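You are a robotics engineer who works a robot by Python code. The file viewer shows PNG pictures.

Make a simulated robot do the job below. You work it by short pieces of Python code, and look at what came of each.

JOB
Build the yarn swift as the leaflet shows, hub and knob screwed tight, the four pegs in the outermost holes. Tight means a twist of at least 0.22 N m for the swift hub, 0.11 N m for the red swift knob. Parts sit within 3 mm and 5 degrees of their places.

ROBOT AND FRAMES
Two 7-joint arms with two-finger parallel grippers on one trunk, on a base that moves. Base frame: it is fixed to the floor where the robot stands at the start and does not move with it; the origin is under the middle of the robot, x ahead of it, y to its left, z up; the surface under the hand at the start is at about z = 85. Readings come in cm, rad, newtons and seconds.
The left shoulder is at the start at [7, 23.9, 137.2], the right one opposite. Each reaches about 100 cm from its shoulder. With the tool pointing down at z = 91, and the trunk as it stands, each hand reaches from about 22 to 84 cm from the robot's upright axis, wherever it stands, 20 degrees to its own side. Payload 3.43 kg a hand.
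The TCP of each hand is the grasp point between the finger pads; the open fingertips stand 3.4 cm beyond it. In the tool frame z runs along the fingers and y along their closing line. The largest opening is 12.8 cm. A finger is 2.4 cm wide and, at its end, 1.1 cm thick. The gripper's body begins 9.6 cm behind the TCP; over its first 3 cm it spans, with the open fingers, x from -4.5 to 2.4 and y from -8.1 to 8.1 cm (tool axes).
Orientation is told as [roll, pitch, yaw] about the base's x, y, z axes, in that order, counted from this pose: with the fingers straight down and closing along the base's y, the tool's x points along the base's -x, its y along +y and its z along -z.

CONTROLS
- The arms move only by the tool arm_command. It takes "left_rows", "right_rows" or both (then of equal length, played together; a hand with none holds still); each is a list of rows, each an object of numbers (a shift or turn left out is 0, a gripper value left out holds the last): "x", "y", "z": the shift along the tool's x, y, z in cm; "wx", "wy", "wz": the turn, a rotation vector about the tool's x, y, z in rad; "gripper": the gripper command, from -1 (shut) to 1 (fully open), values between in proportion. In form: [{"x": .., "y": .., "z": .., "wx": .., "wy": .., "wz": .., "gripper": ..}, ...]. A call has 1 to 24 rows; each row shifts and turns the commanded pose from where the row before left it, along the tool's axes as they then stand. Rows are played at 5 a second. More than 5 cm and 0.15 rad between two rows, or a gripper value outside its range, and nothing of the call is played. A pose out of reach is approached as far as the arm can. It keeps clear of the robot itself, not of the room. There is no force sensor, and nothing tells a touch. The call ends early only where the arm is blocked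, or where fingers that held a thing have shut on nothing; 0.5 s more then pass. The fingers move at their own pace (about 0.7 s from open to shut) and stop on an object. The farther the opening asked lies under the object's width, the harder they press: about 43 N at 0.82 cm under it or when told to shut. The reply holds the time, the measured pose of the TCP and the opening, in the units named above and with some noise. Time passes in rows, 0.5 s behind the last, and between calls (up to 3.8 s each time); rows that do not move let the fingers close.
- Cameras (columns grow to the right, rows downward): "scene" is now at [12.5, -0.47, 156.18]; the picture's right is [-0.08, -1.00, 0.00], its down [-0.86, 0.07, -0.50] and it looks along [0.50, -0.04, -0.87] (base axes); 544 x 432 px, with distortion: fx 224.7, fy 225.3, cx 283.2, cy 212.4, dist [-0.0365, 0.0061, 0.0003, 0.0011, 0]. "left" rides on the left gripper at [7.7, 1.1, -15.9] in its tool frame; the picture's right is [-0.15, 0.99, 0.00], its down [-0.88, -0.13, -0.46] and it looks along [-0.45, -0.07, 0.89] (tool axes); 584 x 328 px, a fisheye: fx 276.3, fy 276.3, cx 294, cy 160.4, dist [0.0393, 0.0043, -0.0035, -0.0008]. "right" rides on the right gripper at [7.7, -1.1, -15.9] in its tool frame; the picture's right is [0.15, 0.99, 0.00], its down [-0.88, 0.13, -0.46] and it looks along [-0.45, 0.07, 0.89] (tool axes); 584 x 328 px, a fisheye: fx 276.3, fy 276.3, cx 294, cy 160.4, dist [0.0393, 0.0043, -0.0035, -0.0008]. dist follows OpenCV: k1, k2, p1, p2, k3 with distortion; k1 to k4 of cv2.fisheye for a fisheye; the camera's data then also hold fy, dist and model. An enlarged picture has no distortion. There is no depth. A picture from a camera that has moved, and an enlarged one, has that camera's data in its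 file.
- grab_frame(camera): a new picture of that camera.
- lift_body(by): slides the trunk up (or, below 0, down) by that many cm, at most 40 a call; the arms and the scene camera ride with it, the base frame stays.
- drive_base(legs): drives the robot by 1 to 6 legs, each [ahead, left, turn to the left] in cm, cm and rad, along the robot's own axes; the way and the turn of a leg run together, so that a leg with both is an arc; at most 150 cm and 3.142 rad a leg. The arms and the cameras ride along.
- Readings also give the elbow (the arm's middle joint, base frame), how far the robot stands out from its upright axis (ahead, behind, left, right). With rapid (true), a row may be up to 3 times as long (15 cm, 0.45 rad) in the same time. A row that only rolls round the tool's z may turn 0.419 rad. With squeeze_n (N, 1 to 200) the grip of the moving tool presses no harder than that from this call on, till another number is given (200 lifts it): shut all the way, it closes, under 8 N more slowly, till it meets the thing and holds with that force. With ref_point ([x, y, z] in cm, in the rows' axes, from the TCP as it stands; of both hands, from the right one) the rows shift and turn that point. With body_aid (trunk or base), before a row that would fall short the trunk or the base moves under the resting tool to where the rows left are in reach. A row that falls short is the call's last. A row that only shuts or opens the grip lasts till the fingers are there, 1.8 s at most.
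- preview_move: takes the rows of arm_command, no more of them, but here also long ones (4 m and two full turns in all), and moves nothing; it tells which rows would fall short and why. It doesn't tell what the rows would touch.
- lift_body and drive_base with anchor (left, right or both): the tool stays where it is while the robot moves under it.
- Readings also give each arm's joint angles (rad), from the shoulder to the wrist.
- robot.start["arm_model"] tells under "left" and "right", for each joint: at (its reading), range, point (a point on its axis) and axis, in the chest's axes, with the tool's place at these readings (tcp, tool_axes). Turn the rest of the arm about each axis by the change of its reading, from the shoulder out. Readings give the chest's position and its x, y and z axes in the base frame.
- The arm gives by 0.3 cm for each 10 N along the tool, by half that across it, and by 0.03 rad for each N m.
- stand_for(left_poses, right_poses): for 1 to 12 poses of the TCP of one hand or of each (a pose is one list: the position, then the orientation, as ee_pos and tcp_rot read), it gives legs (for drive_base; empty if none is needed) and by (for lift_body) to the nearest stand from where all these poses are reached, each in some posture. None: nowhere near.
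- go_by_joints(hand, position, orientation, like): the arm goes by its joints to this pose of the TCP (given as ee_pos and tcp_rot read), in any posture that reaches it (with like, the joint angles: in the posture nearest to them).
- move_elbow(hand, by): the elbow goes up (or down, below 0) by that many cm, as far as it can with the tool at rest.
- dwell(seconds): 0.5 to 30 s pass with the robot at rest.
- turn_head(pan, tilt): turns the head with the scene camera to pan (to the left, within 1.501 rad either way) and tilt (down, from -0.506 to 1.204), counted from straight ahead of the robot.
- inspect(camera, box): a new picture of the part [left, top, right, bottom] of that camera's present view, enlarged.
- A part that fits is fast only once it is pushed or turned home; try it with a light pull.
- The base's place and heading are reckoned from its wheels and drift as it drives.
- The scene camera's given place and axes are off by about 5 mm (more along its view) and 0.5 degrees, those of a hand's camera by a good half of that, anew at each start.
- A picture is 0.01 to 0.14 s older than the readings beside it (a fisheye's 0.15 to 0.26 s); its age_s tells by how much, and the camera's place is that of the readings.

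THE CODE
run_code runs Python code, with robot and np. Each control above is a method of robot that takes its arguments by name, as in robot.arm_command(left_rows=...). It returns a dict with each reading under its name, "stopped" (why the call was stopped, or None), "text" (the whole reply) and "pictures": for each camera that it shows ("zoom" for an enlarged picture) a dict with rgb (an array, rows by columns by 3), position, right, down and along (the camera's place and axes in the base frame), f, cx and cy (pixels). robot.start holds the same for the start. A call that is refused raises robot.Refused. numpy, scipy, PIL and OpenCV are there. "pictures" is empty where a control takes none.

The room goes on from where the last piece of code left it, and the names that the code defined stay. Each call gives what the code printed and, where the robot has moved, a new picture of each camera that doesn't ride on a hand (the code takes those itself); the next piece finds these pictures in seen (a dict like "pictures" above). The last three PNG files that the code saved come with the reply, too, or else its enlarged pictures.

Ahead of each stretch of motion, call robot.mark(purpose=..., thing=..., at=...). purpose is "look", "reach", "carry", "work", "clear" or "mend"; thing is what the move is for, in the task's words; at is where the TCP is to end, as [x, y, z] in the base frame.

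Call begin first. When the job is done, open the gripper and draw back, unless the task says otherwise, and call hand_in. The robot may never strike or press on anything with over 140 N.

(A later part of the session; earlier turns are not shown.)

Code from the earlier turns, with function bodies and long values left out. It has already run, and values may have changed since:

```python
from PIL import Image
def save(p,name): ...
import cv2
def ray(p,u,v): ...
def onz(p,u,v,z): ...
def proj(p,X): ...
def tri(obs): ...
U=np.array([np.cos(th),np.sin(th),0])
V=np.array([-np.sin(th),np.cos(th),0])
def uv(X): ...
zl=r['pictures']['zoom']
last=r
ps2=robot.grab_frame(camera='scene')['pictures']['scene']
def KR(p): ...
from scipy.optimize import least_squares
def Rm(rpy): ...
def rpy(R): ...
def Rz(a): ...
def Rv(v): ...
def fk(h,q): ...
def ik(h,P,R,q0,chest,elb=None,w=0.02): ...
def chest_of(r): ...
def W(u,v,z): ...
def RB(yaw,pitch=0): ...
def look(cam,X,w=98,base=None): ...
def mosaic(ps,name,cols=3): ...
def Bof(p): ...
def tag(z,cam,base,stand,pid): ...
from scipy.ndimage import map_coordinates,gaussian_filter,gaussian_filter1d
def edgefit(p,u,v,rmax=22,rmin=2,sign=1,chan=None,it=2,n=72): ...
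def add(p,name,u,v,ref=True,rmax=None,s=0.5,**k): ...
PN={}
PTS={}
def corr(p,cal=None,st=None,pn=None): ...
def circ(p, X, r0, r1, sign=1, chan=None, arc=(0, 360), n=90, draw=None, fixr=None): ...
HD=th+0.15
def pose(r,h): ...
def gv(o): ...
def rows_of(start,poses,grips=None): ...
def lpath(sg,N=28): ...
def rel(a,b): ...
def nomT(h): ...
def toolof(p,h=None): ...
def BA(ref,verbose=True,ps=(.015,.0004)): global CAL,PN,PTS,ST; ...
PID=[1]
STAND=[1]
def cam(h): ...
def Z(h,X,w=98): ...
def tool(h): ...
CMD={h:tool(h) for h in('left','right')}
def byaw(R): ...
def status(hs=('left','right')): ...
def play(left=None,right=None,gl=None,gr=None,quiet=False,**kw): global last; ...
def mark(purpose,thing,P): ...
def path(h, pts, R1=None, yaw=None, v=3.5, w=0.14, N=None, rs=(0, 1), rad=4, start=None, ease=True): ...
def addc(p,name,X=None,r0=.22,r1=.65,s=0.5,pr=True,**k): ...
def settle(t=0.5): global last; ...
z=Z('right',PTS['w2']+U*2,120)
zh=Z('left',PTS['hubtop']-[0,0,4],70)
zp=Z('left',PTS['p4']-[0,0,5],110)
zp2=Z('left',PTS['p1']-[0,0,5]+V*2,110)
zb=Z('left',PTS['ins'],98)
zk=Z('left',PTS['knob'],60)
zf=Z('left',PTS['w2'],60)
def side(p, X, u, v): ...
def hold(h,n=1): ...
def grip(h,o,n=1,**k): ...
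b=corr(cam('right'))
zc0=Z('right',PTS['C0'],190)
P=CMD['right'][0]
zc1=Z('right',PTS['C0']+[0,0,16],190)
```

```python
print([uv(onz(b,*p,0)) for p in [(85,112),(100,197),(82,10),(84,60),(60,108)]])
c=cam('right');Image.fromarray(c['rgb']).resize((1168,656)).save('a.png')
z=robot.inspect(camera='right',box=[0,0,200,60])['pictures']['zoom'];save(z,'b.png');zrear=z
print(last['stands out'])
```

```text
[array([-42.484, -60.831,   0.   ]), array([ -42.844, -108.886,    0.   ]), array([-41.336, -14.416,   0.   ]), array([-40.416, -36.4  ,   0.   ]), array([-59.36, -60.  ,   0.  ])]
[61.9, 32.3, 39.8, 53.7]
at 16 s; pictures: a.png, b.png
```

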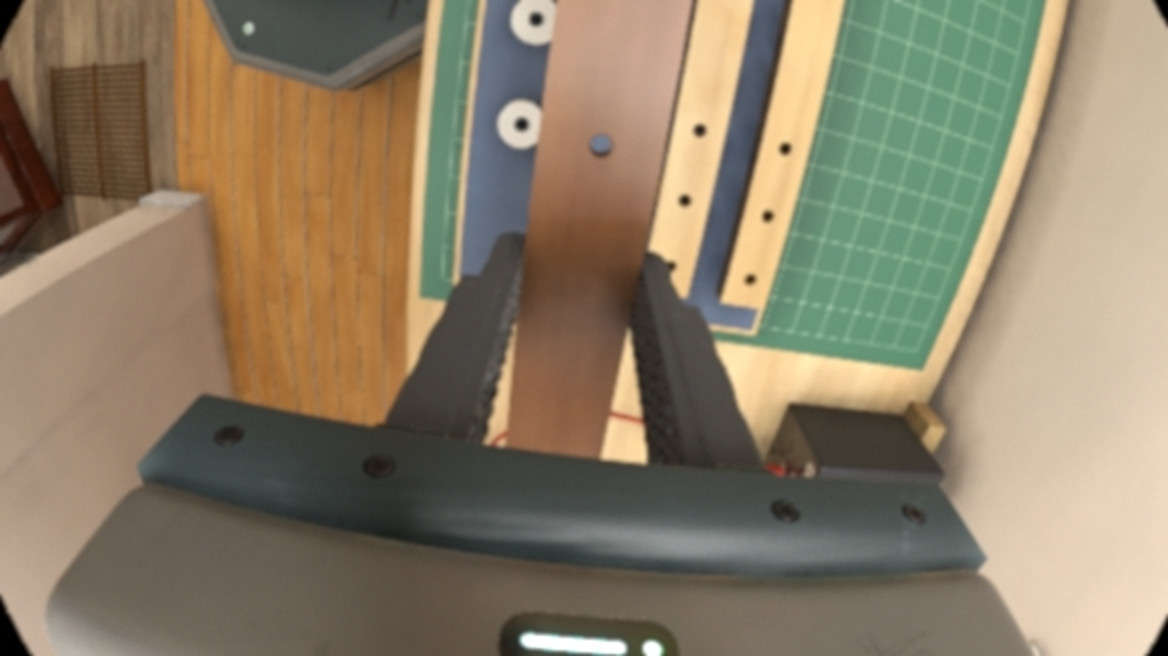

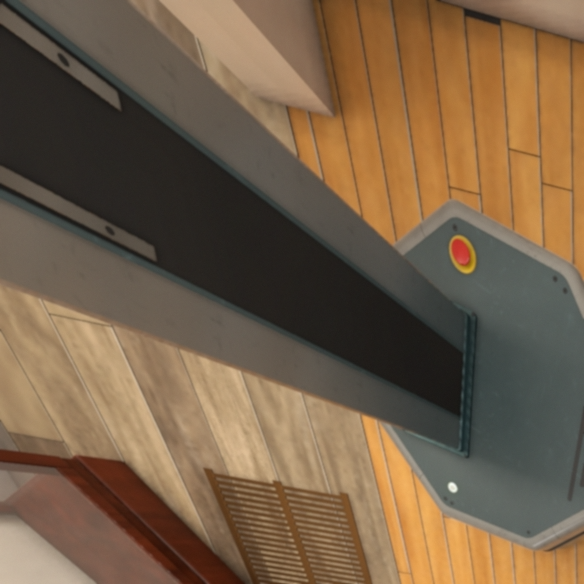

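```python
q=corr(tag(zrear,'right',c,1,PID[0]))
print([uv(onz(q,*p,0)) for p in [(335,115),(287,106),(315,0),(440,0),(583,38)]])
print([uv(onz(q,*p,20)) for p in [(452,200),(565,258),(425,503),(535,548),(395,245)]])
print([uv(onz(corr(c),*p,0)) for p in [(103,99),(116,197)]])
```

```text
[array([-41.665,  49.586,   0.   ]), array([-51.444,  49.255,   0.   ]), array([-40.872,  63.236,   0.   ]), array([-16.431,  66.939,  -0.   ]), array([11.479, 66.954,  0.   ])]
[array([-7.62 , 31.255, 20.   ]), array([13.722, 26.928, 20.   ]), array([-24.322, -22.049,  20.   ]), array([  3.357, -28.674,  20.   ]), array([-20.08 ,  23.581,  20.   ])]
[array([-43.609, -59.367,   0.   ]), array([ -44.894, -120.5  ,    0.   ])]
at 16 s; pictures: none, as the robot has not moved
```

```python
x,y,hd=last['robot x, y, heading'];SP=W(2.5,20,0);dth=HD-hd
d=Rz(-(hd+dth/2))@(SP-[x,y,0])/np.sinc(dth/2/np.pi);print(d,dth)
old={h:tool(h) for h in CMD}
last=robot.drive_base(legs=[[float(d[0]),float(d[1]),float(dth)]]);print(last['stopped'],last['robot x, y, heading'])
x2,y2,hd2=last['robot x, y, heading']
for h in CMD: CMD[h]=(Rz(hd2-hd)@(CMD[h][0]-[x,y,0])+[x2,y2,0],Rz(hd2-hd)@CMD[h][1])
last=robot.turn_head(pan=0.1,tilt=0.95);STAND[0]=2;PID[0]+=1
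status();print(last['stands out'])
mosaic([cam('left'),cam('right')],'a.png')
```

```text
[ 1.825 20.418  0.   ] 0.376
None [7.38, 18.9, -0.078]
left uvz [25.229 40.962 90.076] ypr [ 0.034  1.518 -3.111] | err [-0.663 -0.202  0.076] [-1.8  3.  -0.7] | open 7.02 
   q [-0.908, 0.229, -0.304, 2.039, 0.487, 0.475, 2.608] elbow [-26.2  48.9 109. ] chest z 137.18
right uvz [ 59.346  13.539 105.267] ypr [ 0.001  0.002 -1.194] | err [-0.47  -0.086  0.067] [ 3.5 -3.9  5.4] | open 3.96 
   q [1.344, 0.634, -1.496, 1.937, -1.763, 1.578, -0.499] elbow [ 51.6 -19.3 129.4] chest z 137.18
[61.9, 32.3, 39.7, 53.7]
at 19 s; pictures: scene, a.png
```

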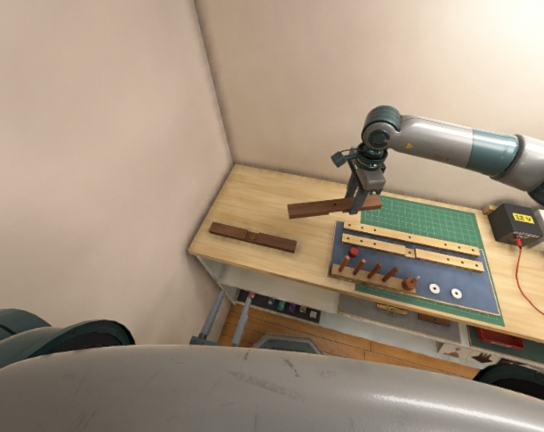

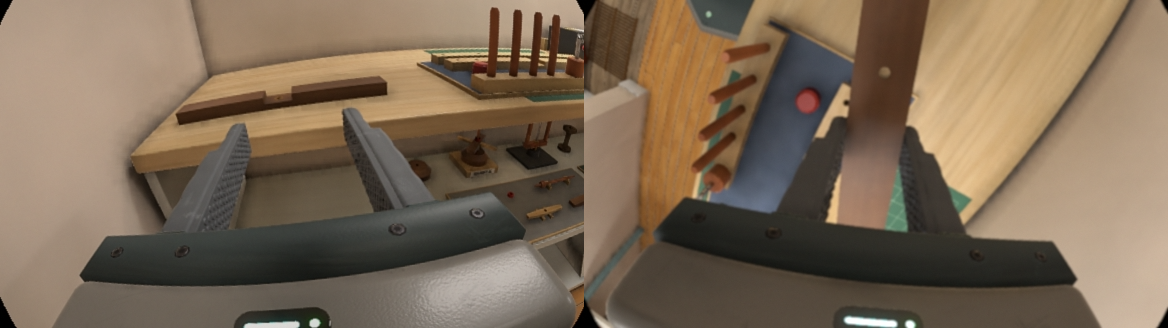

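```python
def over(p,pts,col=(0,255,0),im=None):
    im=p['rgb'].copy() if im is None else im
    for X in pts:
        u,v=proj(corr(p),X)[0]
        if abs(u)<5000 and abs(v)<5000: cv2.drawMarker(im,(int(round(u)),int(round(v))),col,cv2.MARKER_CROSS,7,1)
    return im
zs=[Z('scene',PTS['ins'],90),Z('scene',PTS['B+2'],90),Z('scene',PTS['B-1']-U*2,90),Z('left',PTS['ins'],60),Z('left',PTS['p3']-[0,0,4],110),Z('right',PTS['knob']-U*3,150)]
mosaic([over(z,PTS.values()) for z in zs],'a.png')
```

```text
at 19 s; pictures: a.png
```

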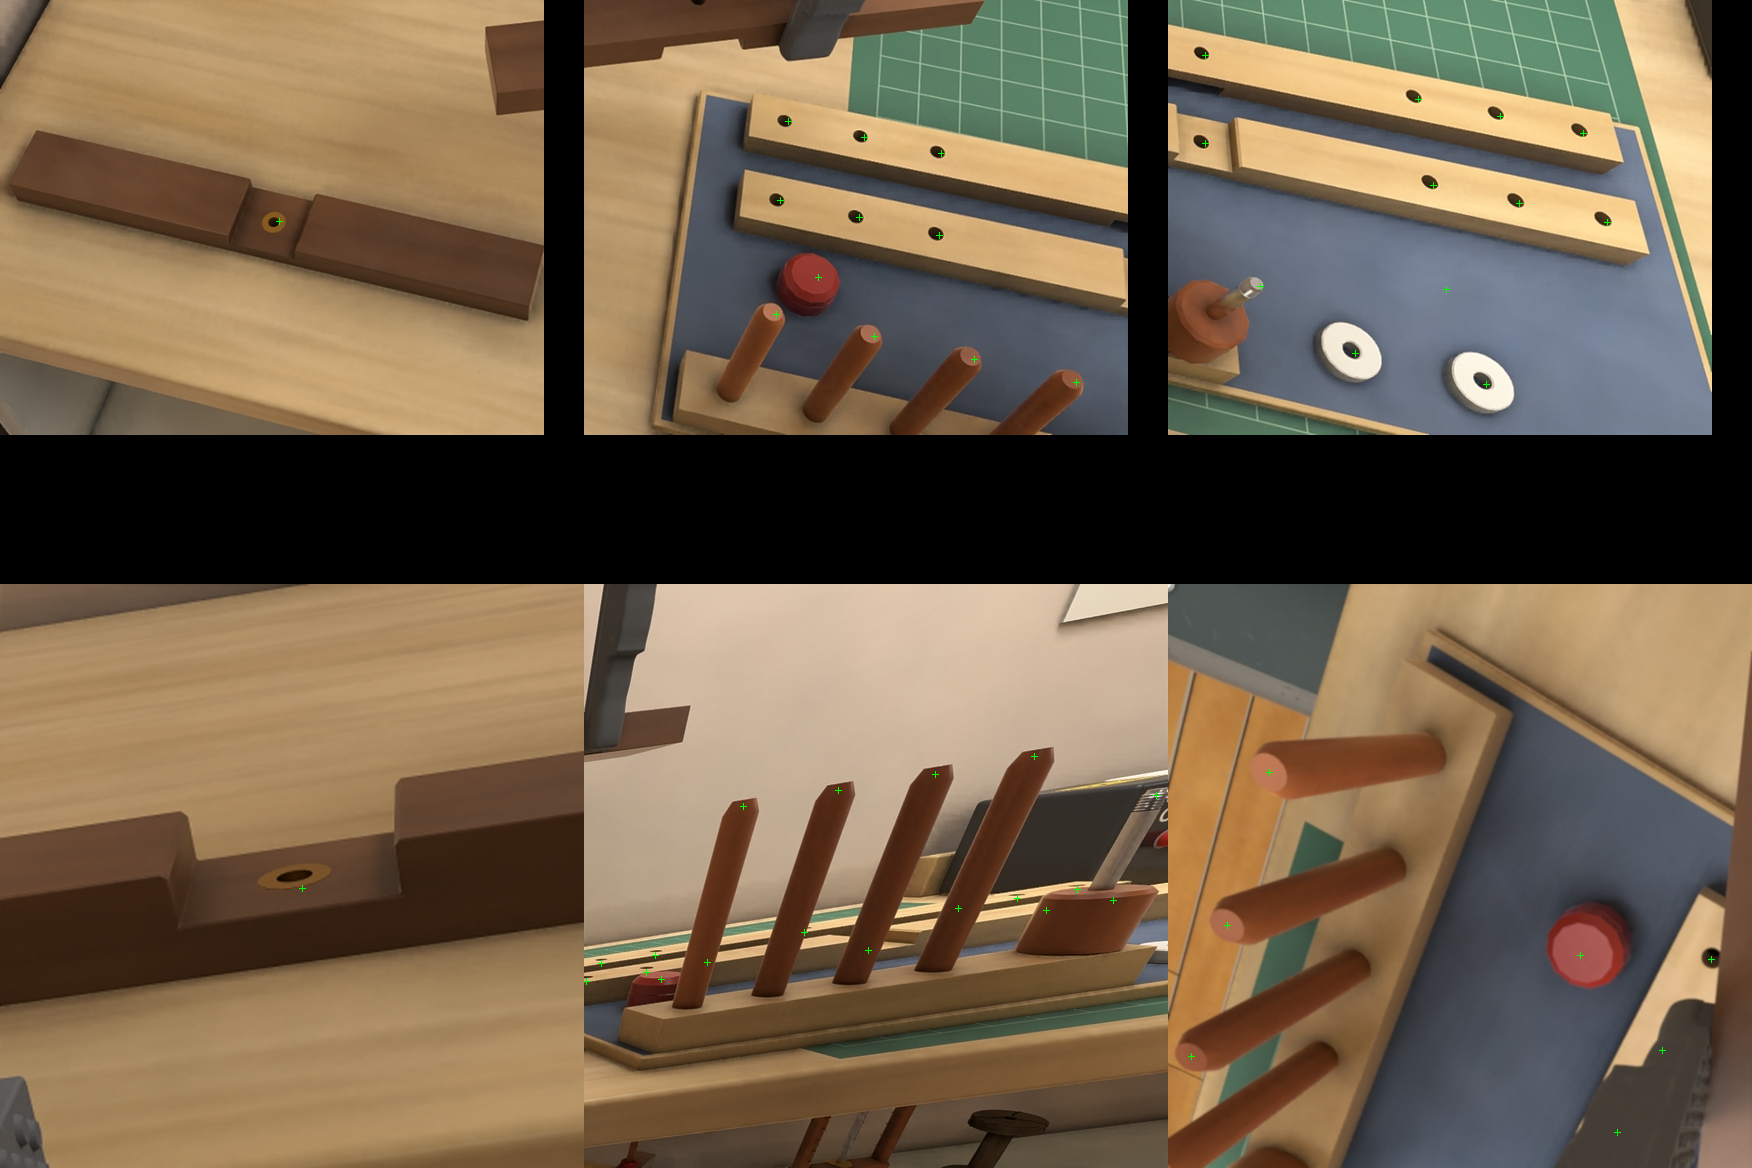

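```python
add(zs[0],'ins',274,222,rmax=17,rmin=7,sign=-1)
for n,u,v in [('A+3',785,121),('A+2',860,136),('A+1',937,152),('B+3',777,200),('B+2',856,216),('B+1',936,233)]: add(zs[1],n,u-584,v,rmax=12)
for n,u,v in [('p4',772,312),('p3',870,334),('p2',969,356),('p1',1071,379),('knob',813,276)]: add(zs[1],n,u-584,v,False,s=1)
for n,u,v in [('A0',1201,53),('A-1',1413,96),('A-2',1496,113),('A-3',1579,130),('B0',1201,141),('B-1',1430,182),('B-2',1515,200),('B-3',1603,219),('w1',1352,350),('w2',1483,381)]: add(zs[2],n,u-1168,v,rmax=14)
add(zs[2],'hubtop',1256-1168,283,False,s=1)
add(zs[3],'ins',294.5,876-584,False,s=.7)
for n,u,v in [('p4',745,800),('p3',840,784),('p2',938,767),('p1',1037,749)]: add(zs[4],n,u-584,v-584,False,s=1)
for n,u,v in [('p4',1268,772),('p3',1227,925),('p2',1191,1056)]: add(zs[5],n,u-1168,v-584,False,s=1)
add(zs[5],'knob',1585-1168,953-584,False,s=1.5);add(zs[5],'B+3',1711-1168,958-584,rmax=15)
BA(2,['A0','A+3','A-3','B0','w1','w2','hubtop','knob','ins','p1','p2','p3','p4'],ps=(.08,.001))
print({k:np.r_[uv(v[:3]),uv(v[3:])*1e3].round(2) for k,v in PN.items()})
def line(p,A,B,hw=0.3,sign=0,chan=None,n=40,draw=None,N=None):
    # edge near the segment A-B, searched across it (horizontally, or along N); returns the corrected end points
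    q=corr(p);g=p['rgb'].astype(float); g=g.mean(2) if chan is None else g@np.array(chan,float)
    A=np.array(A,float);B=np.array(B,float)
    if N is None: N=np.cross([0,0,1],B-A)
    N=np.array(N,float)/np.linalg.norm(N);t=np.linspace(0,1,n);rr=np.linspace(-hw,hw,161)
    P=A+t[:,None,None]*(B-A)+rr[None,:,None]*N;px=proj(q,P.reshape(-1,3)).reshape(n,161,2)
    ok=((px>1)&(px<np.array(g.shape[::-1])-2)).all((1,2));st=np.linalg.norm(px[:,1]-px[:,0],axis=1).mean()
    d=gaussian_filter1d(map_coordinates(g,[px[...,1],px[...,0]],order=1,mode='nearest'),max(1,0.9/st),axis=1,order=1,mode='nearest')
    k=(np.abs(d) if sign==0 else sign*d).argmax(1)
    s=least_squares(lambda x:x[0]+x[1]*t[ok]-rr[k][ok],[np.median(rr[k][ok]),0],loss='cauchy',f_scale=0.015)
    if draw is not None:
        for u,v in px[np.arange(n),k][ok]: cv2.circle(draw,(int(round(u)),int(round(v))),1,(0,255,0),-1)
    return A+N*s.x[0],B+N*(s.x[0]+s.x[1]),round(float(np.median(np.abs(s.fun))),4),int(ok.sum())
def pl(l,n=''):
    a,b=uv(l[0]),uv(l[1]);d=b-a;print(n,a,b,'ang %.4f'%np.arctan2(d[1],d[0]),l[2:]);return l
I=uv(PTS['ins']);zt=I[2]+0.98
for p in (zl,zs[0]):
    for du in(-2,2): pl(line(p,W(I[0]+du-.15,I[1]-15,zt),W(I[0]+du+.15,I[1]+15,zt)),p['cam'])
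```

```text
rms 0.42 fix 0.69 pose rms 0.63 []
scene [-0.374  0.332  0.516] [-5.933 -1.646  3.171] sd [0.073 0.082 0.079] [1.167 0.99  1.079]
left [-0.112  0.239  0.657] [-3.641 -0.668  1.656] sd [0.024 0.028 0.03 ] [1.281 0.926 0.973]
right [0.256 0.028 0.14 ] [ 2.55   3.578 -4.004] sd [0.032 0.03  0.035] [1.322 1.283 0.916]
{0: array([ 0.022, -0.106, -0.   ]), 1: array([-0.003, -0.049,  0.003])}
A+3 [62.475 10.662 87.401] [0.069 0.073 0.071]
A-3 [ 62.424 -31.304  87.447] [0.093 0.103 0.075]
A0 [ 62.453 -10.327  87.415] [0.077 0.085 0.068]
B0 [ 56.86  -10.325  86.506] [0.074 0.082 0.068]
hubtop [44.545 -8.298 95.011] [0.072 0.078 0.058]
ins [50.037 43.711 85.833] [0.089 0.062 0.073]
knob [52.31   8.319 87.756] [0.07  0.072 0.071]
p1 [44.578 -1.315 97.575] [0.068 0.075 0.055]
p2 [44.565  3.188 97.557] [0.065 0.071 0.054]
p3 [44.568  7.687 97.564] [0.064 0.068 0.054]
p4 [44.558 12.18  97.563] [0.063 0.066 0.054]
w1 [ 46.162 -17.317  86.381] [0.077 0.084 0.068]
w2 [ 46.158 -23.803  86.39 ] [0.083 0.09  0.071]
{('left', 0): array([ 0.03, -0.04,  0.01, -0.24, -0.21,  0.  ]), ('left', 1): array([-0.02, -0.1 ,  0.01,  0.2 ,  0.28, -0.32]), ('left', 5): array([-0.09,  0.01, -0.2 ,  0.45,  0.26, -0.2 ]), ('left', 8): array([ 0.02,  0.01, -0.19,  0.15,  0.83,  0.22]), ('right', 0): array([-0.01,  0.04,  0.08, -0.28,  0.09,  0.11]), ('right', 1): array([-0.04, -0.01,  0.02,  0.66,  0.  , -0.24]), ('right', 4): array([ 0.02,  0.07,  0.08,  0.23, -0.09,  0.33]), ('right', 5): array([ 0.06, -0.05,  0.1 , -0.24, -0.05,  0.16]), ('right', 8): array([ 0.  ,  0.07,  0.03, -0.01, -0.15, -0.33]), ('scene', 0): array([-0.03, -0.  ,  0.02,  0.17,  0.25,  0.14]), ('scene', 1): array([ 0.09,  0.07, -0.02,  0.51,  0.4 ,  0.48]), ('scene', 8): array([-0.02, -0.08, -0.04, -0.05, -0.09, -0.29])}
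left [47.904 28.711 86.813] [48.184 58.711 86.813] ang 1.5615 (0.1029, 40)
left [51.94  28.71  86.813] [52.133 58.711 86.813] ang 1.5644 (0.0078, 40)
scene [47.973 28.71  86.813] [48.136 58.711 86.813] ang 1.5654 (0.0123, 40)
scene [51.915 28.711 86.813] [52.105 58.712 86.813] ang 1.5645 (0.0037, 40)
at 19 s; pictures: none, as the robot has not moved
```

```python
def go(h,pts,R=None,yaw=None,g=None,gs=(0,1),rest=1,quiet=False,kw={},**k):
    p=path(h,pts,R,yaw,**k);gg=None
    if g is not None:
        t=np.clip((np.linspace(0,1,len(p)+1)[1:]-gs[0])/(gs[1]-gs[0]),0,1);o=last[h+'_opening']
        gg=[None if x<=0 else o+(g-o)*x for x in t]+[None]*rest
    play(**{h:p+p[-1:]*rest,'g'+h[0]:gg},quiet=quiet,**kw)
T1=W(55.3,39.0,92.0)
p=path('right',[W(57,33,104),T1],RB(-0.008));print(len(p),robot.preview_move(right_rows=rows_of(CMD['right'],p))['text'])
print([uv(P+R@[19,0,3.7]).round(0) for P,R in p[::2]])
```

```text
17 every row is in reach
[array([ 52.,  31., 101.]), array([ 49.,  32., 101.]), array([ 46.,  34., 101.]), array([ 44.,  37., 101.]), array([ 41.,  41., 100.]), array([39., 43., 96.]), array([38., 43., 92.]), array([37., 41., 89.]), array([36., 39., 88.])]
at 19 s; pictures: scene
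```

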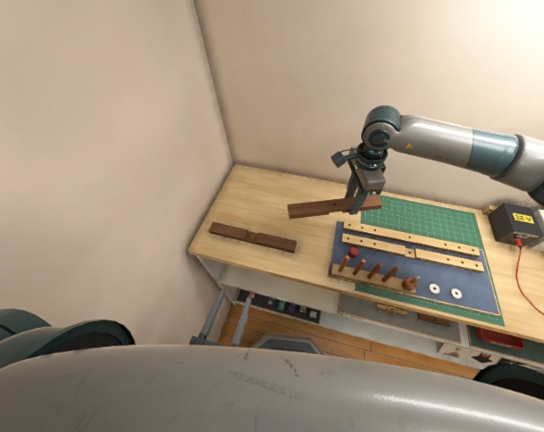

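```python
mark('carry','upper base bar',W(55.1,43.7,88.5))
go('right',[W(57,33,104),T1],RB(-0.008),rest=2)
def T(h,x): P,R=tool(h);return P+R@np.array(x,float)
def inT(h,X): P,R=tool(h);return R.T@(X-P)
zs=[Z('right',W(50,41.5,87),150),Z('left',W(47,41.5,87),98),Z('scene',W(50,41.5,87),90),cam('right'),cam('left')]
mosaic([over(z,[PTS['ins'],T('right',[5.05,0,1.7])]) for z in zs],'a.png')
```

```text
TEXT ["right joints allow a turn about the tool's z of: [5.061, -1.396]"]
right uvz [54.654 38.928 91.987] ypr [ 0.001 -0.005 -0.001] | err [-0.646 -0.072 -0.013] [ 0.7 -4.6  7. ] | open 3.96 
   q [1.241, 0.026, -1.71, 1.44, -1.892, 1.386, -1.522] elbow [ 52.7   5.9 122.8] chest z 137.27
at 23 s; pictures: scene, a.png
```

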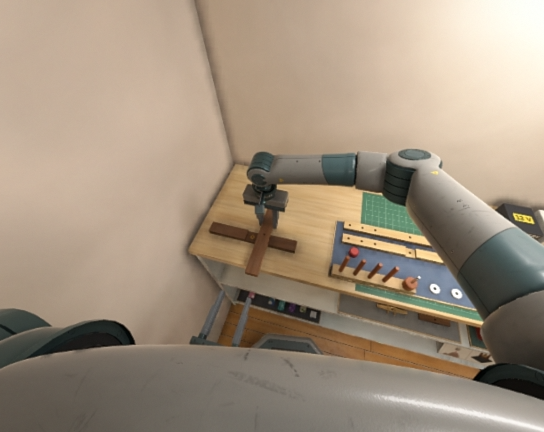

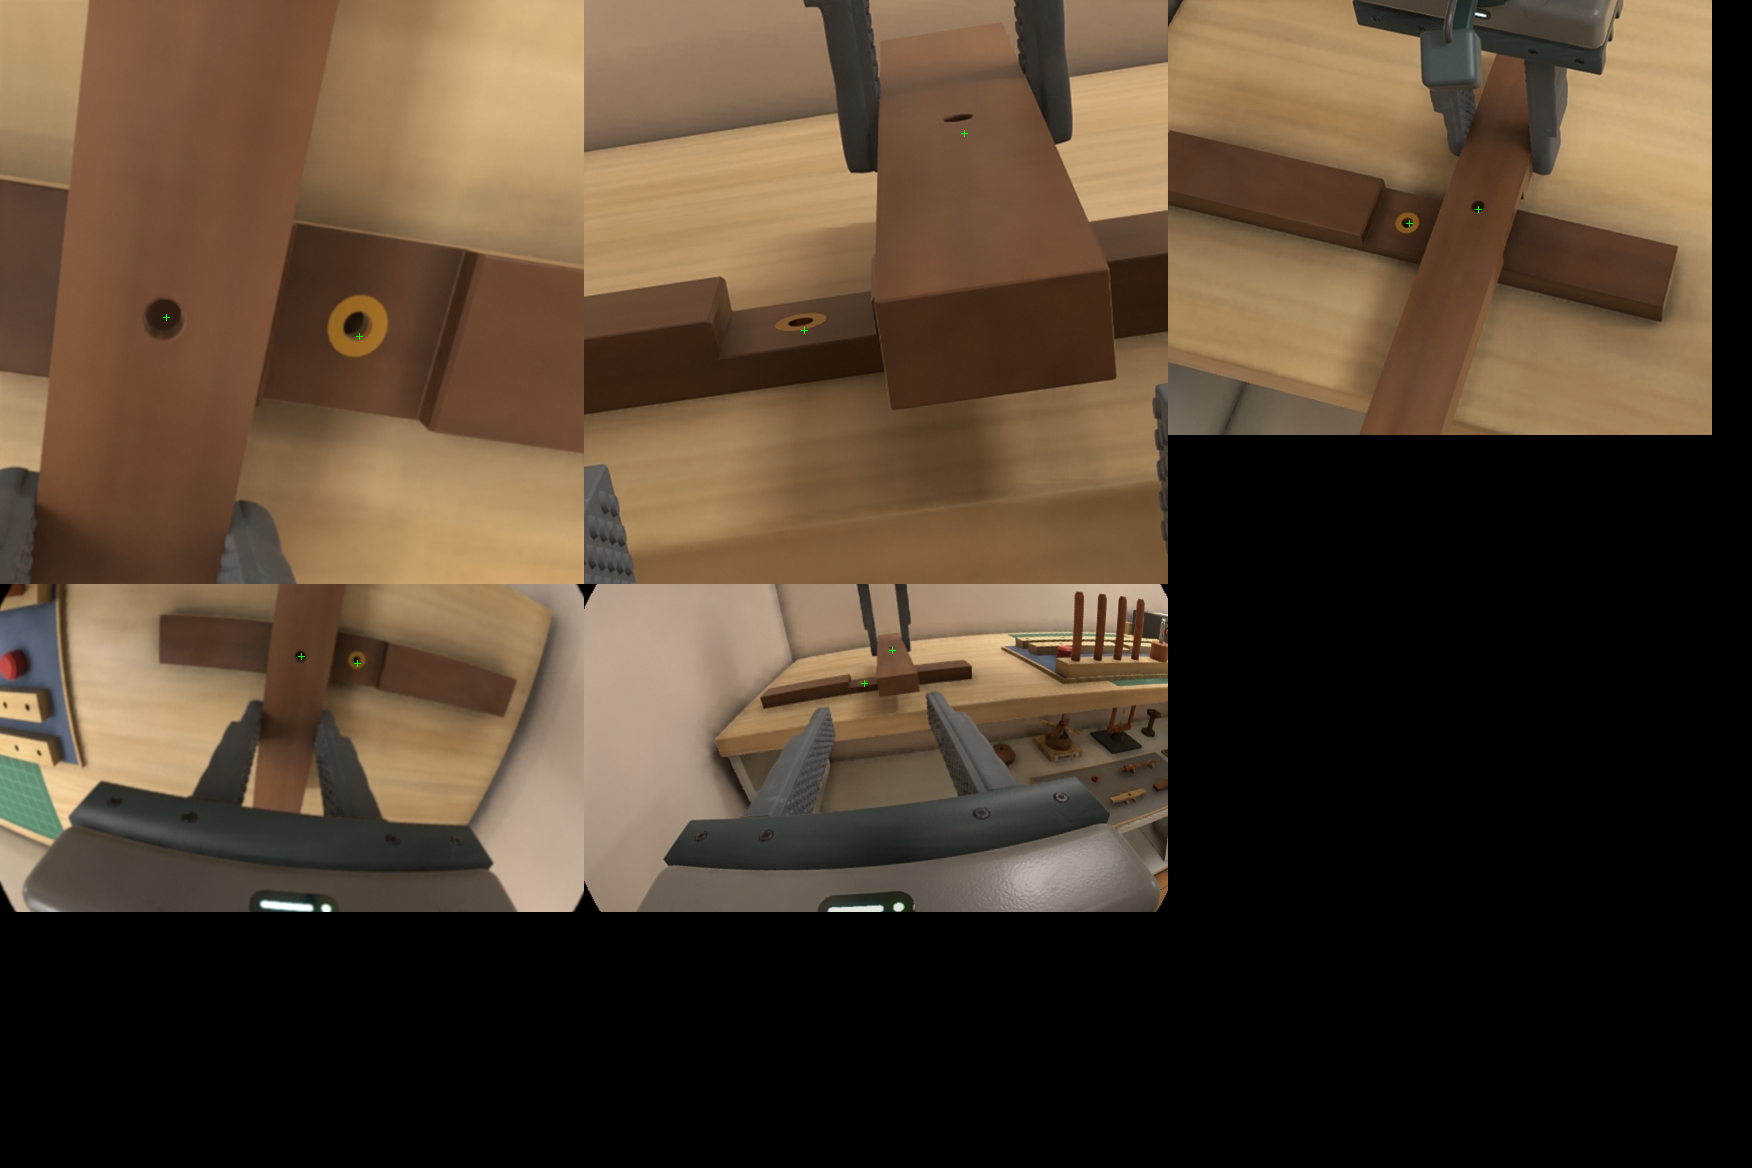

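```python
z=zs[0];im=z['rgb'].copy()
In,d,e=circ(z,PTS['ins']-U*.2,.5,.9,sign=-1,draw=im);print(uv(In),d,e)
Ho,d,e=circ(z,T('right',[5.05,0,1.7]),.25,.55,draw=im);print(uv(Ho),d,e,inT('right',Ho))
zw=Z('right',W(50,41.5,87),300);im2=zw['rgb'].copy()
for s in(-2,2): pl(line(zw,T('right',[14,s,1.7]),T('right',[2,s,1.7]),draw=im2),'bar1')
zw2=Z('right',W(50,48,87),300);im3=zw2['rgb'].copy()
for s in(-2,2): pl(line(zw,In+W(s-.1,-15,1),In+W(s+.1,15,1),draw=im2,sign=np.sign(-s)),'bar0');pl(line(zw2,In+W(s,3,1),In+W(s+.1,15,1),draw=im3,sign=np.sign(-s)),'bar0')
print('left cam',side(zs[1],In,800.5-584,322),side(zs[1],Ho,958-584,118))
q=corr(zs[1])
def onu(q,u,v,u0): o,d=ray(q,u,v);return o+d*(u0-o@U)/(d@U)
print('front end',[uv(onu(q,u-584,v,Ho@U-14)) for u,v in [(875,302),(1108,267),(892,409),(1115,379)]],'back',[uv(onu(q,u-584,v,Ho@U+14)) for u,v in [(881,41),(1003,23)]])
print('scene',uv(circ(zs[2],In,.5,.9,sign=-1)[0]),uv(circ(zs[2],Ho,.2,.6)[0]))
mosaic([im,im2,im3],'a.png')
```

```text
[49.81  43.614 85.833] 1.394 0.002
[49.662 38.899 90.263] 0.73 0.0067 [ 5.    -0.036  1.7  ]
bar1 [40.66  36.902 90.22 ] [52.66  36.906 90.276] ang 0.0004 (0.0061, 29)
bar1 [40.664 40.875 90.223] [52.664 40.9   90.279] ang 0.0021 (0.0054, 31)
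bar0 [47.998 28.612 86.833] [47.675 58.615 86.833] ang 1.5816 (0.0045, 36)
bar0 [47.815 46.614 86.833] [47.674 58.616 86.833] ang 1.5826 (0.0029, 40)
bar0 [51.926 28.612 86.833] [51.599 58.616 86.833] ang 1.5817 (0.0129, 39)
bar0 [51.708 46.614 86.833] [51.635 58.616 86.833] ang 1.5769 (0.0108, 40)
left cam [-0.132 86.125] [-0.129 90.623]
front end [array([35.662, 41.188, 90.532]), array([35.662, 37.274, 90.537]), array([35.662, 41.176, 88.621]), array([35.662, 37.295, 88.582])] back [array([63.662, 40.789, 90.737]), array([63.662, 36.809, 90.691])]
scene [50.041 43.83  85.833] [49.794 39.041 90.263]
at 23 s; pictures: a.png
```

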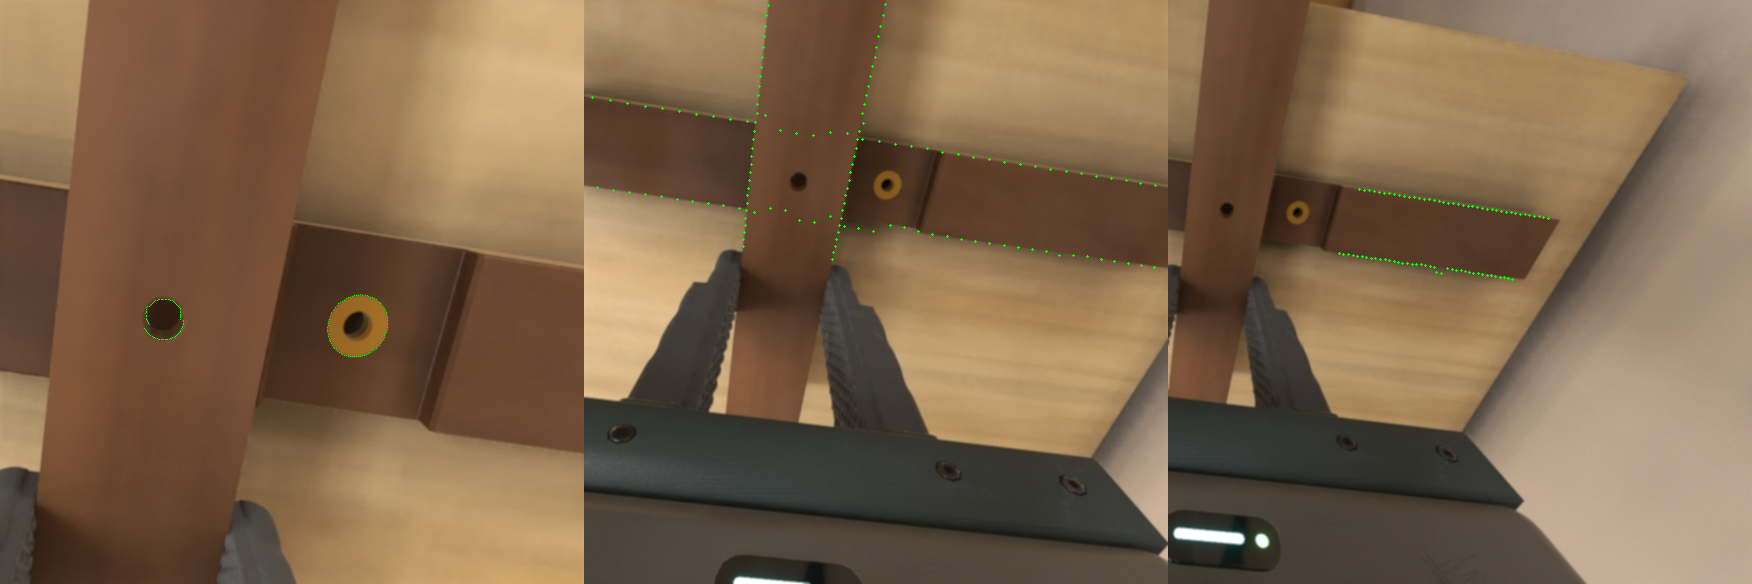

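```python
def sync(h): CMD[h]=tool(h)
def about(h,X,Xn,dR):
    # TCP pose that takes the tool-borne point X to Xn while turning by dR
    P,R=CMD[h];return Xn+dR@(P-X),dR@R
sync('right')
P,R=about('right',Ho,np.r_[In[:2],Ho[2]-2.2]+U*.02,Rz(0.0095)@Rv(V*0.006))
go('right',[P+[0,0,1.6],P],R,v=1.5,rad=1.2,rest=2)
def chk():
    global Ho,zs,im2
    zs=[Z('right',W(50,43.7,87),110),Z('left',W(47,43.7,87),98),Z('scene',W(50,43.7,87),90)]
    zw=Z('right',W(50,43.7,87),300);im2=zw['rgb'].copy();Ho=T('right',[5.02,-0.036,1.7]);print('hole',uv(Ho))
    for s in(-2,2): pl(line(zw,T('right',[10,s,1.7]),T('right',[2,s,1.7]),draw=im2),'bar1')
    for s in(-2,2): pl(line(zw,In+W(s,-15,1),In+W(s,15,1),draw=im2,sign=np.sign(-s)),'bar0')
    for s in(-16,16): pl(line(Z('right',In+V*s,120),In+W(-1.7,s,1),In+W(1.7,s,1),hw=.4),'end')
    mosaic(zs+[im2],'a.png',2)
chk()
```

```text
TEXT ["right joints allow a turn about the tool's z of: [5.061, -1.396]"]
right uvz [54.828 43.855 89.913] ypr [ 0.001 -0.003  0.005] | err [-0.005  0.164  0.157] [ 0.4 -4.3 -3.2] | open 3.96 
   q [1.208, -0.101, -1.719, 1.239, -1.888, 1.353, -1.593] elbow [ 50.8  11.1 121.7] chest z 137.27
hole [49.813 43.794 88.199]
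bar1 [44.844 41.768 88.182] [52.844 41.825 88.205] ang 0.0072 (0.0032, 40)
bar1 [44.823 45.74  88.187] [52.822 45.822 88.21 ] ang 0.0103 (0.0036, 40)
bar0 [47.912 28.614 86.833] [48.118 58.614 86.833] ang 1.5639 (0.0035, 30)
bar0 [51.9   28.614 86.833] [52.066 58.614 86.833] ang 1.5653 (0.0051, 33)
end [48.11  27.843 86.833] [51.51  27.821 86.833] ang -0.0064 (0.0014, 40)
end [48.11  59.734 86.833] [51.51  59.705 86.833] ang -0.0086 (0.0016, 40)
at 25 s; pictures: scene, a.png
```

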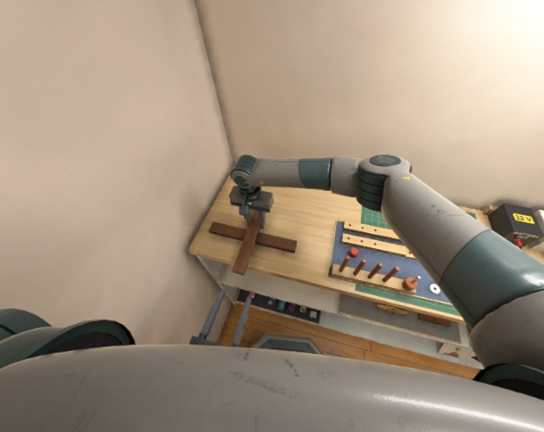

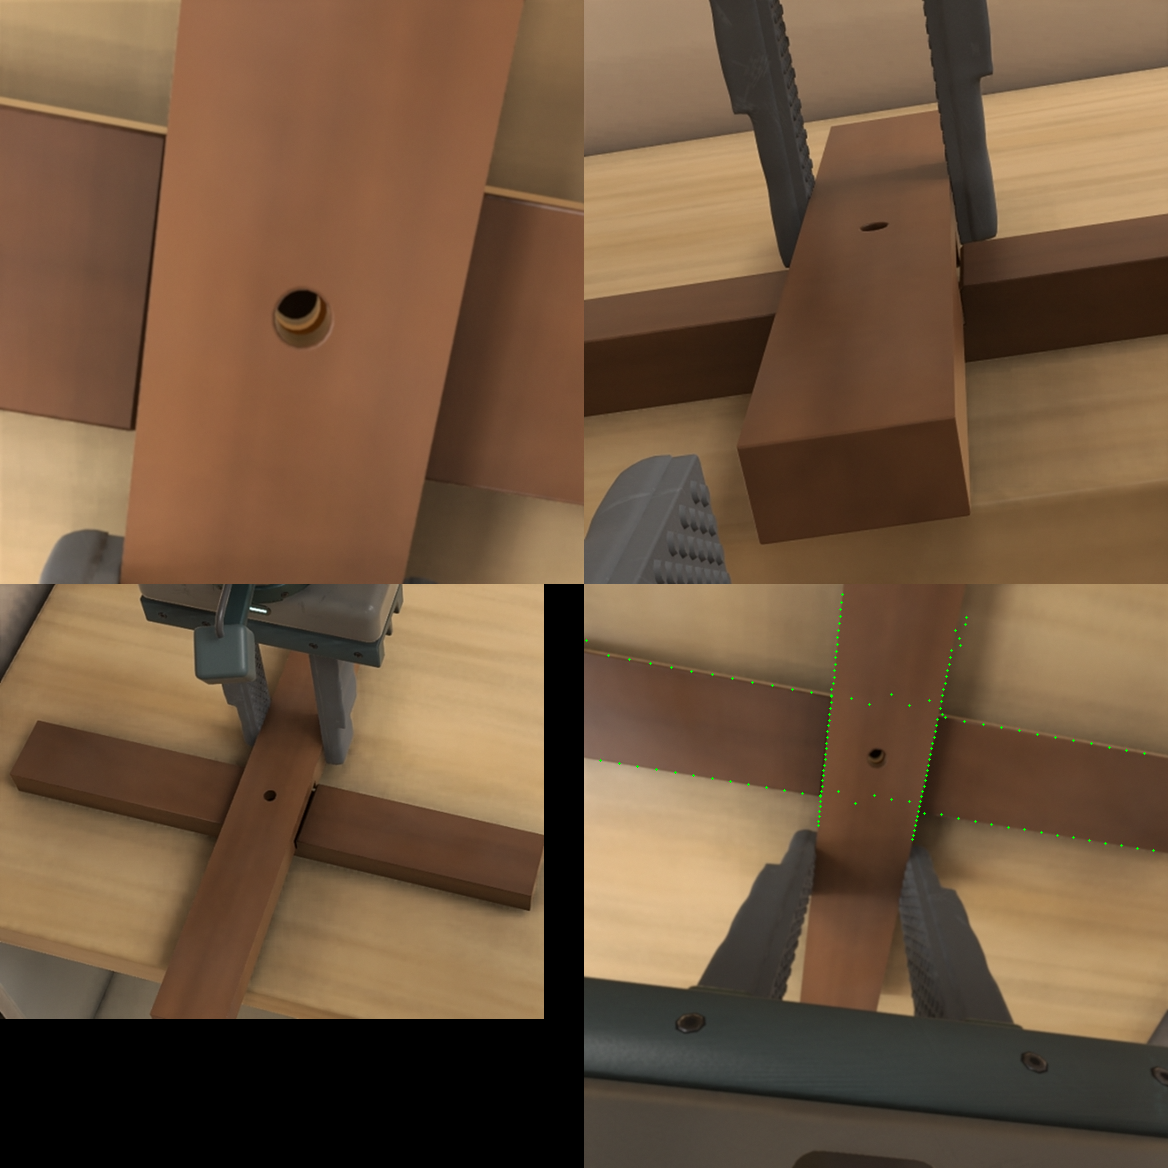

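```python
q=corr(zs[1]);print('left hole',side(zs[1],In,874-584,226))
print('front end',[uv(onu(q,u-584,v,Ho@U-14)) for u,v in [(739,448),(955,418),(761,543),(969,515)]],'back',[uv(onu(q,u-584,v,Ho@U+14)) for u,v in [(831,127)]])
print('scene',uv(circ(zs[2],Ho,.2,.6)[0]))
print('right',uv(onz(corr(zs[0]),303,318,Ho[2])))
for s in(-2,2): pl(line(zs[2],T('right',[18,s,1.7]),T('right',[3,s,1.7])),'bar1 scene')
print(last['time_s'])
```

```text
left hole [-0.179 88.405]
front end [array([35.813, 45.617, 88.292]), array([35.813, 41.717, 88.274]), array([35.813, 45.632, 86.395]), array([35.813, 41.749, 86.377])] back [array([63.813, 45.896, 88.466])]
scene [49.843 43.843 88.199]
right [49.814 43.809 88.199]
bar1 scene [36.844 41.751 88.16 ] [51.843 41.853 88.203] ang 0.0068 (0.014, 40)
bar1 scene [36.823 45.716 88.164] [51.822 45.868 88.207] ang 0.0101 (0.0072, 40)
25.4
at 25 s; pictures: none, as the robot has not moved
```

```python
sync('right')
P,R=about('right',Ho,Ho+W(.19,-.02,-1.55),Rz(-0.013)@Rv(V*0.004))
mark('work','upper base bar',P)
go('right',[P+[0,0,1.35],P],R,v=0.5,rad=0.2,rs=(0,.3),rest=2)
chk()
```

```text
TEXT ["right joints allow a turn about the tool's z of: [5.061, -1.396]"]
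right uvz [55.035 43.867 88.558] ypr [ 0.002  0.003 -0.004] | err [0.009 0.098 0.215] [0.9 2.  4. ] | open 3.96 
   q [1.189, -0.11, -1.726, 1.201, -1.89, 1.335, -1.611] elbow [ 50.3  11.3 121. ] chest z 137.2
hole [50.009 43.853 86.874]
bar1 [45.022 41.873 86.886] [53.022 41.839 86.86 ] ang -0.0043 (0.0048, 40)
bar1 [45.036 45.843 86.894] [53.036 45.848 86.868] ang 0.0006 (0.0033, 40)
bar0 [47.969 28.614 86.833] [48.101 58.614 86.833] ang 1.5664 (0.0024, 27)
bar0 [51.951 28.614 86.833] [52.06  58.614 86.833] ang 1.5672 (0.0035, 31)
end [48.11  27.895 86.833] [51.51  27.878 86.833] ang -0.0050 (0.0012, 40)
end [48.11  59.833 86.833] [51.51  59.819 86.833] ang -0.0042 (0.0014, 40)
at 27 s; pictures: scene, a.png
```

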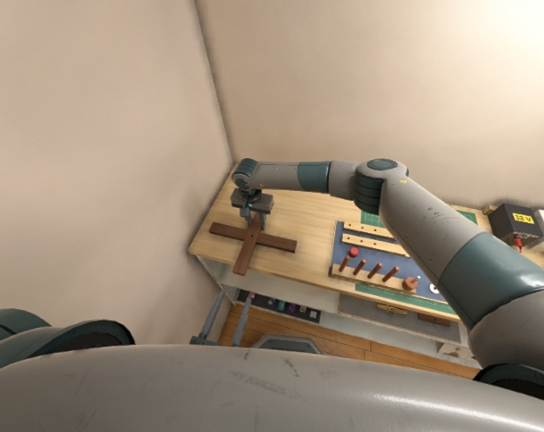

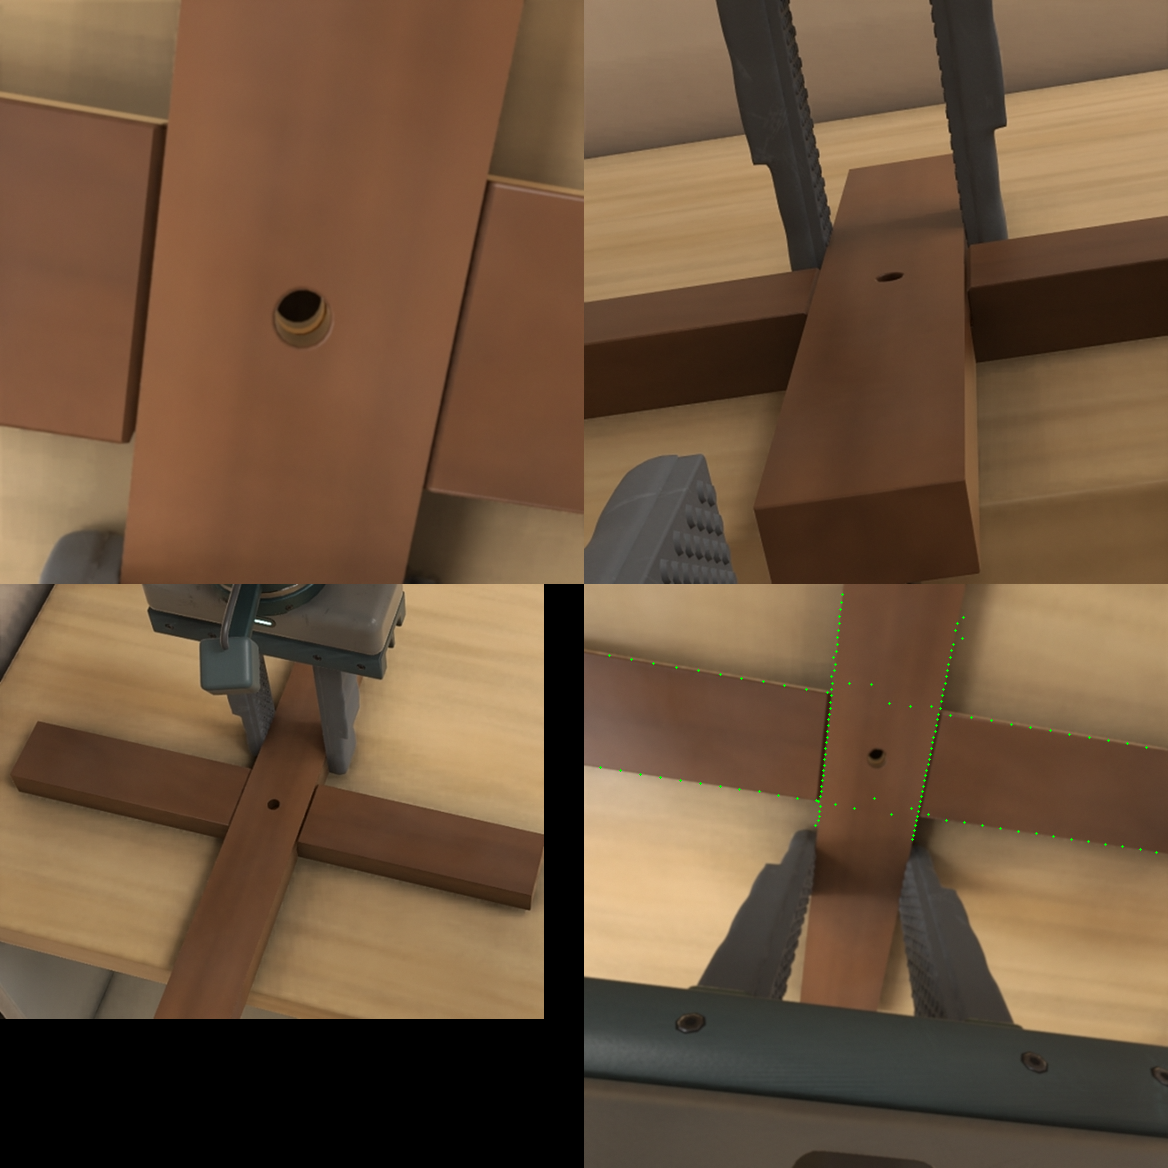

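```python
print('left hole',side(zs[1],In,890-584,277))
P,R=CMD['right']
mark('work','upper base bar',P+W(0,-4.4,0.2))
pp=[(P-[0,0,.15],R),(P-[0,0,.3],R),(P-[0,0,.3],R),(P+[0,0,.2],R)]
pp+=path('right',[P+W(0,-4.4,0.2)],start=pp[-1],v=1.2)
play(right=pp+pp[-1:])
In=In-V*4.2
chk()
```

```text
left hole [-0.124 87.079]
TEXT ["right joints allow a turn about the tool's z of: [5.061, -1.396]"]
right uvz [55.037 39.277 88.519] ypr [ 0.     0.003 -0.005] | err [ 0.012 -0.093 -0.024] [-0.6  1.7  2.9] | open 3.96 
   q [1.197, 0.002, -1.738, 1.349, -1.904, 1.333, -1.567] elbow [ 51.7   6.7 121.2] chest z 137.2
hole [50.012 39.265 86.833]
bar1 [45.023 37.291 86.846] [53.023 37.257 86.824] ang -0.0044 (0.0052, 40)
bar1 [45.042 41.266 86.848] [53.042 41.248 86.825] ang -0.0022 (0.0054, 40)
bar0 [47.963 24.414 86.833] [48.053 54.414 86.833] ang 1.5678 (0.004, 28)
bar0 [51.938 24.414 86.833] [51.99  54.414 86.833] ang 1.5691 (0.0054, 28)
end [48.11  23.369 86.833] [51.51  23.352 86.833] ang -0.0051 (0.0012, 40)
end [48.11  55.217 86.833] [51.51  55.209 86.833] ang -0.0023 (0.0017, 40)
at 30 s; pictures: scene, a.png
```

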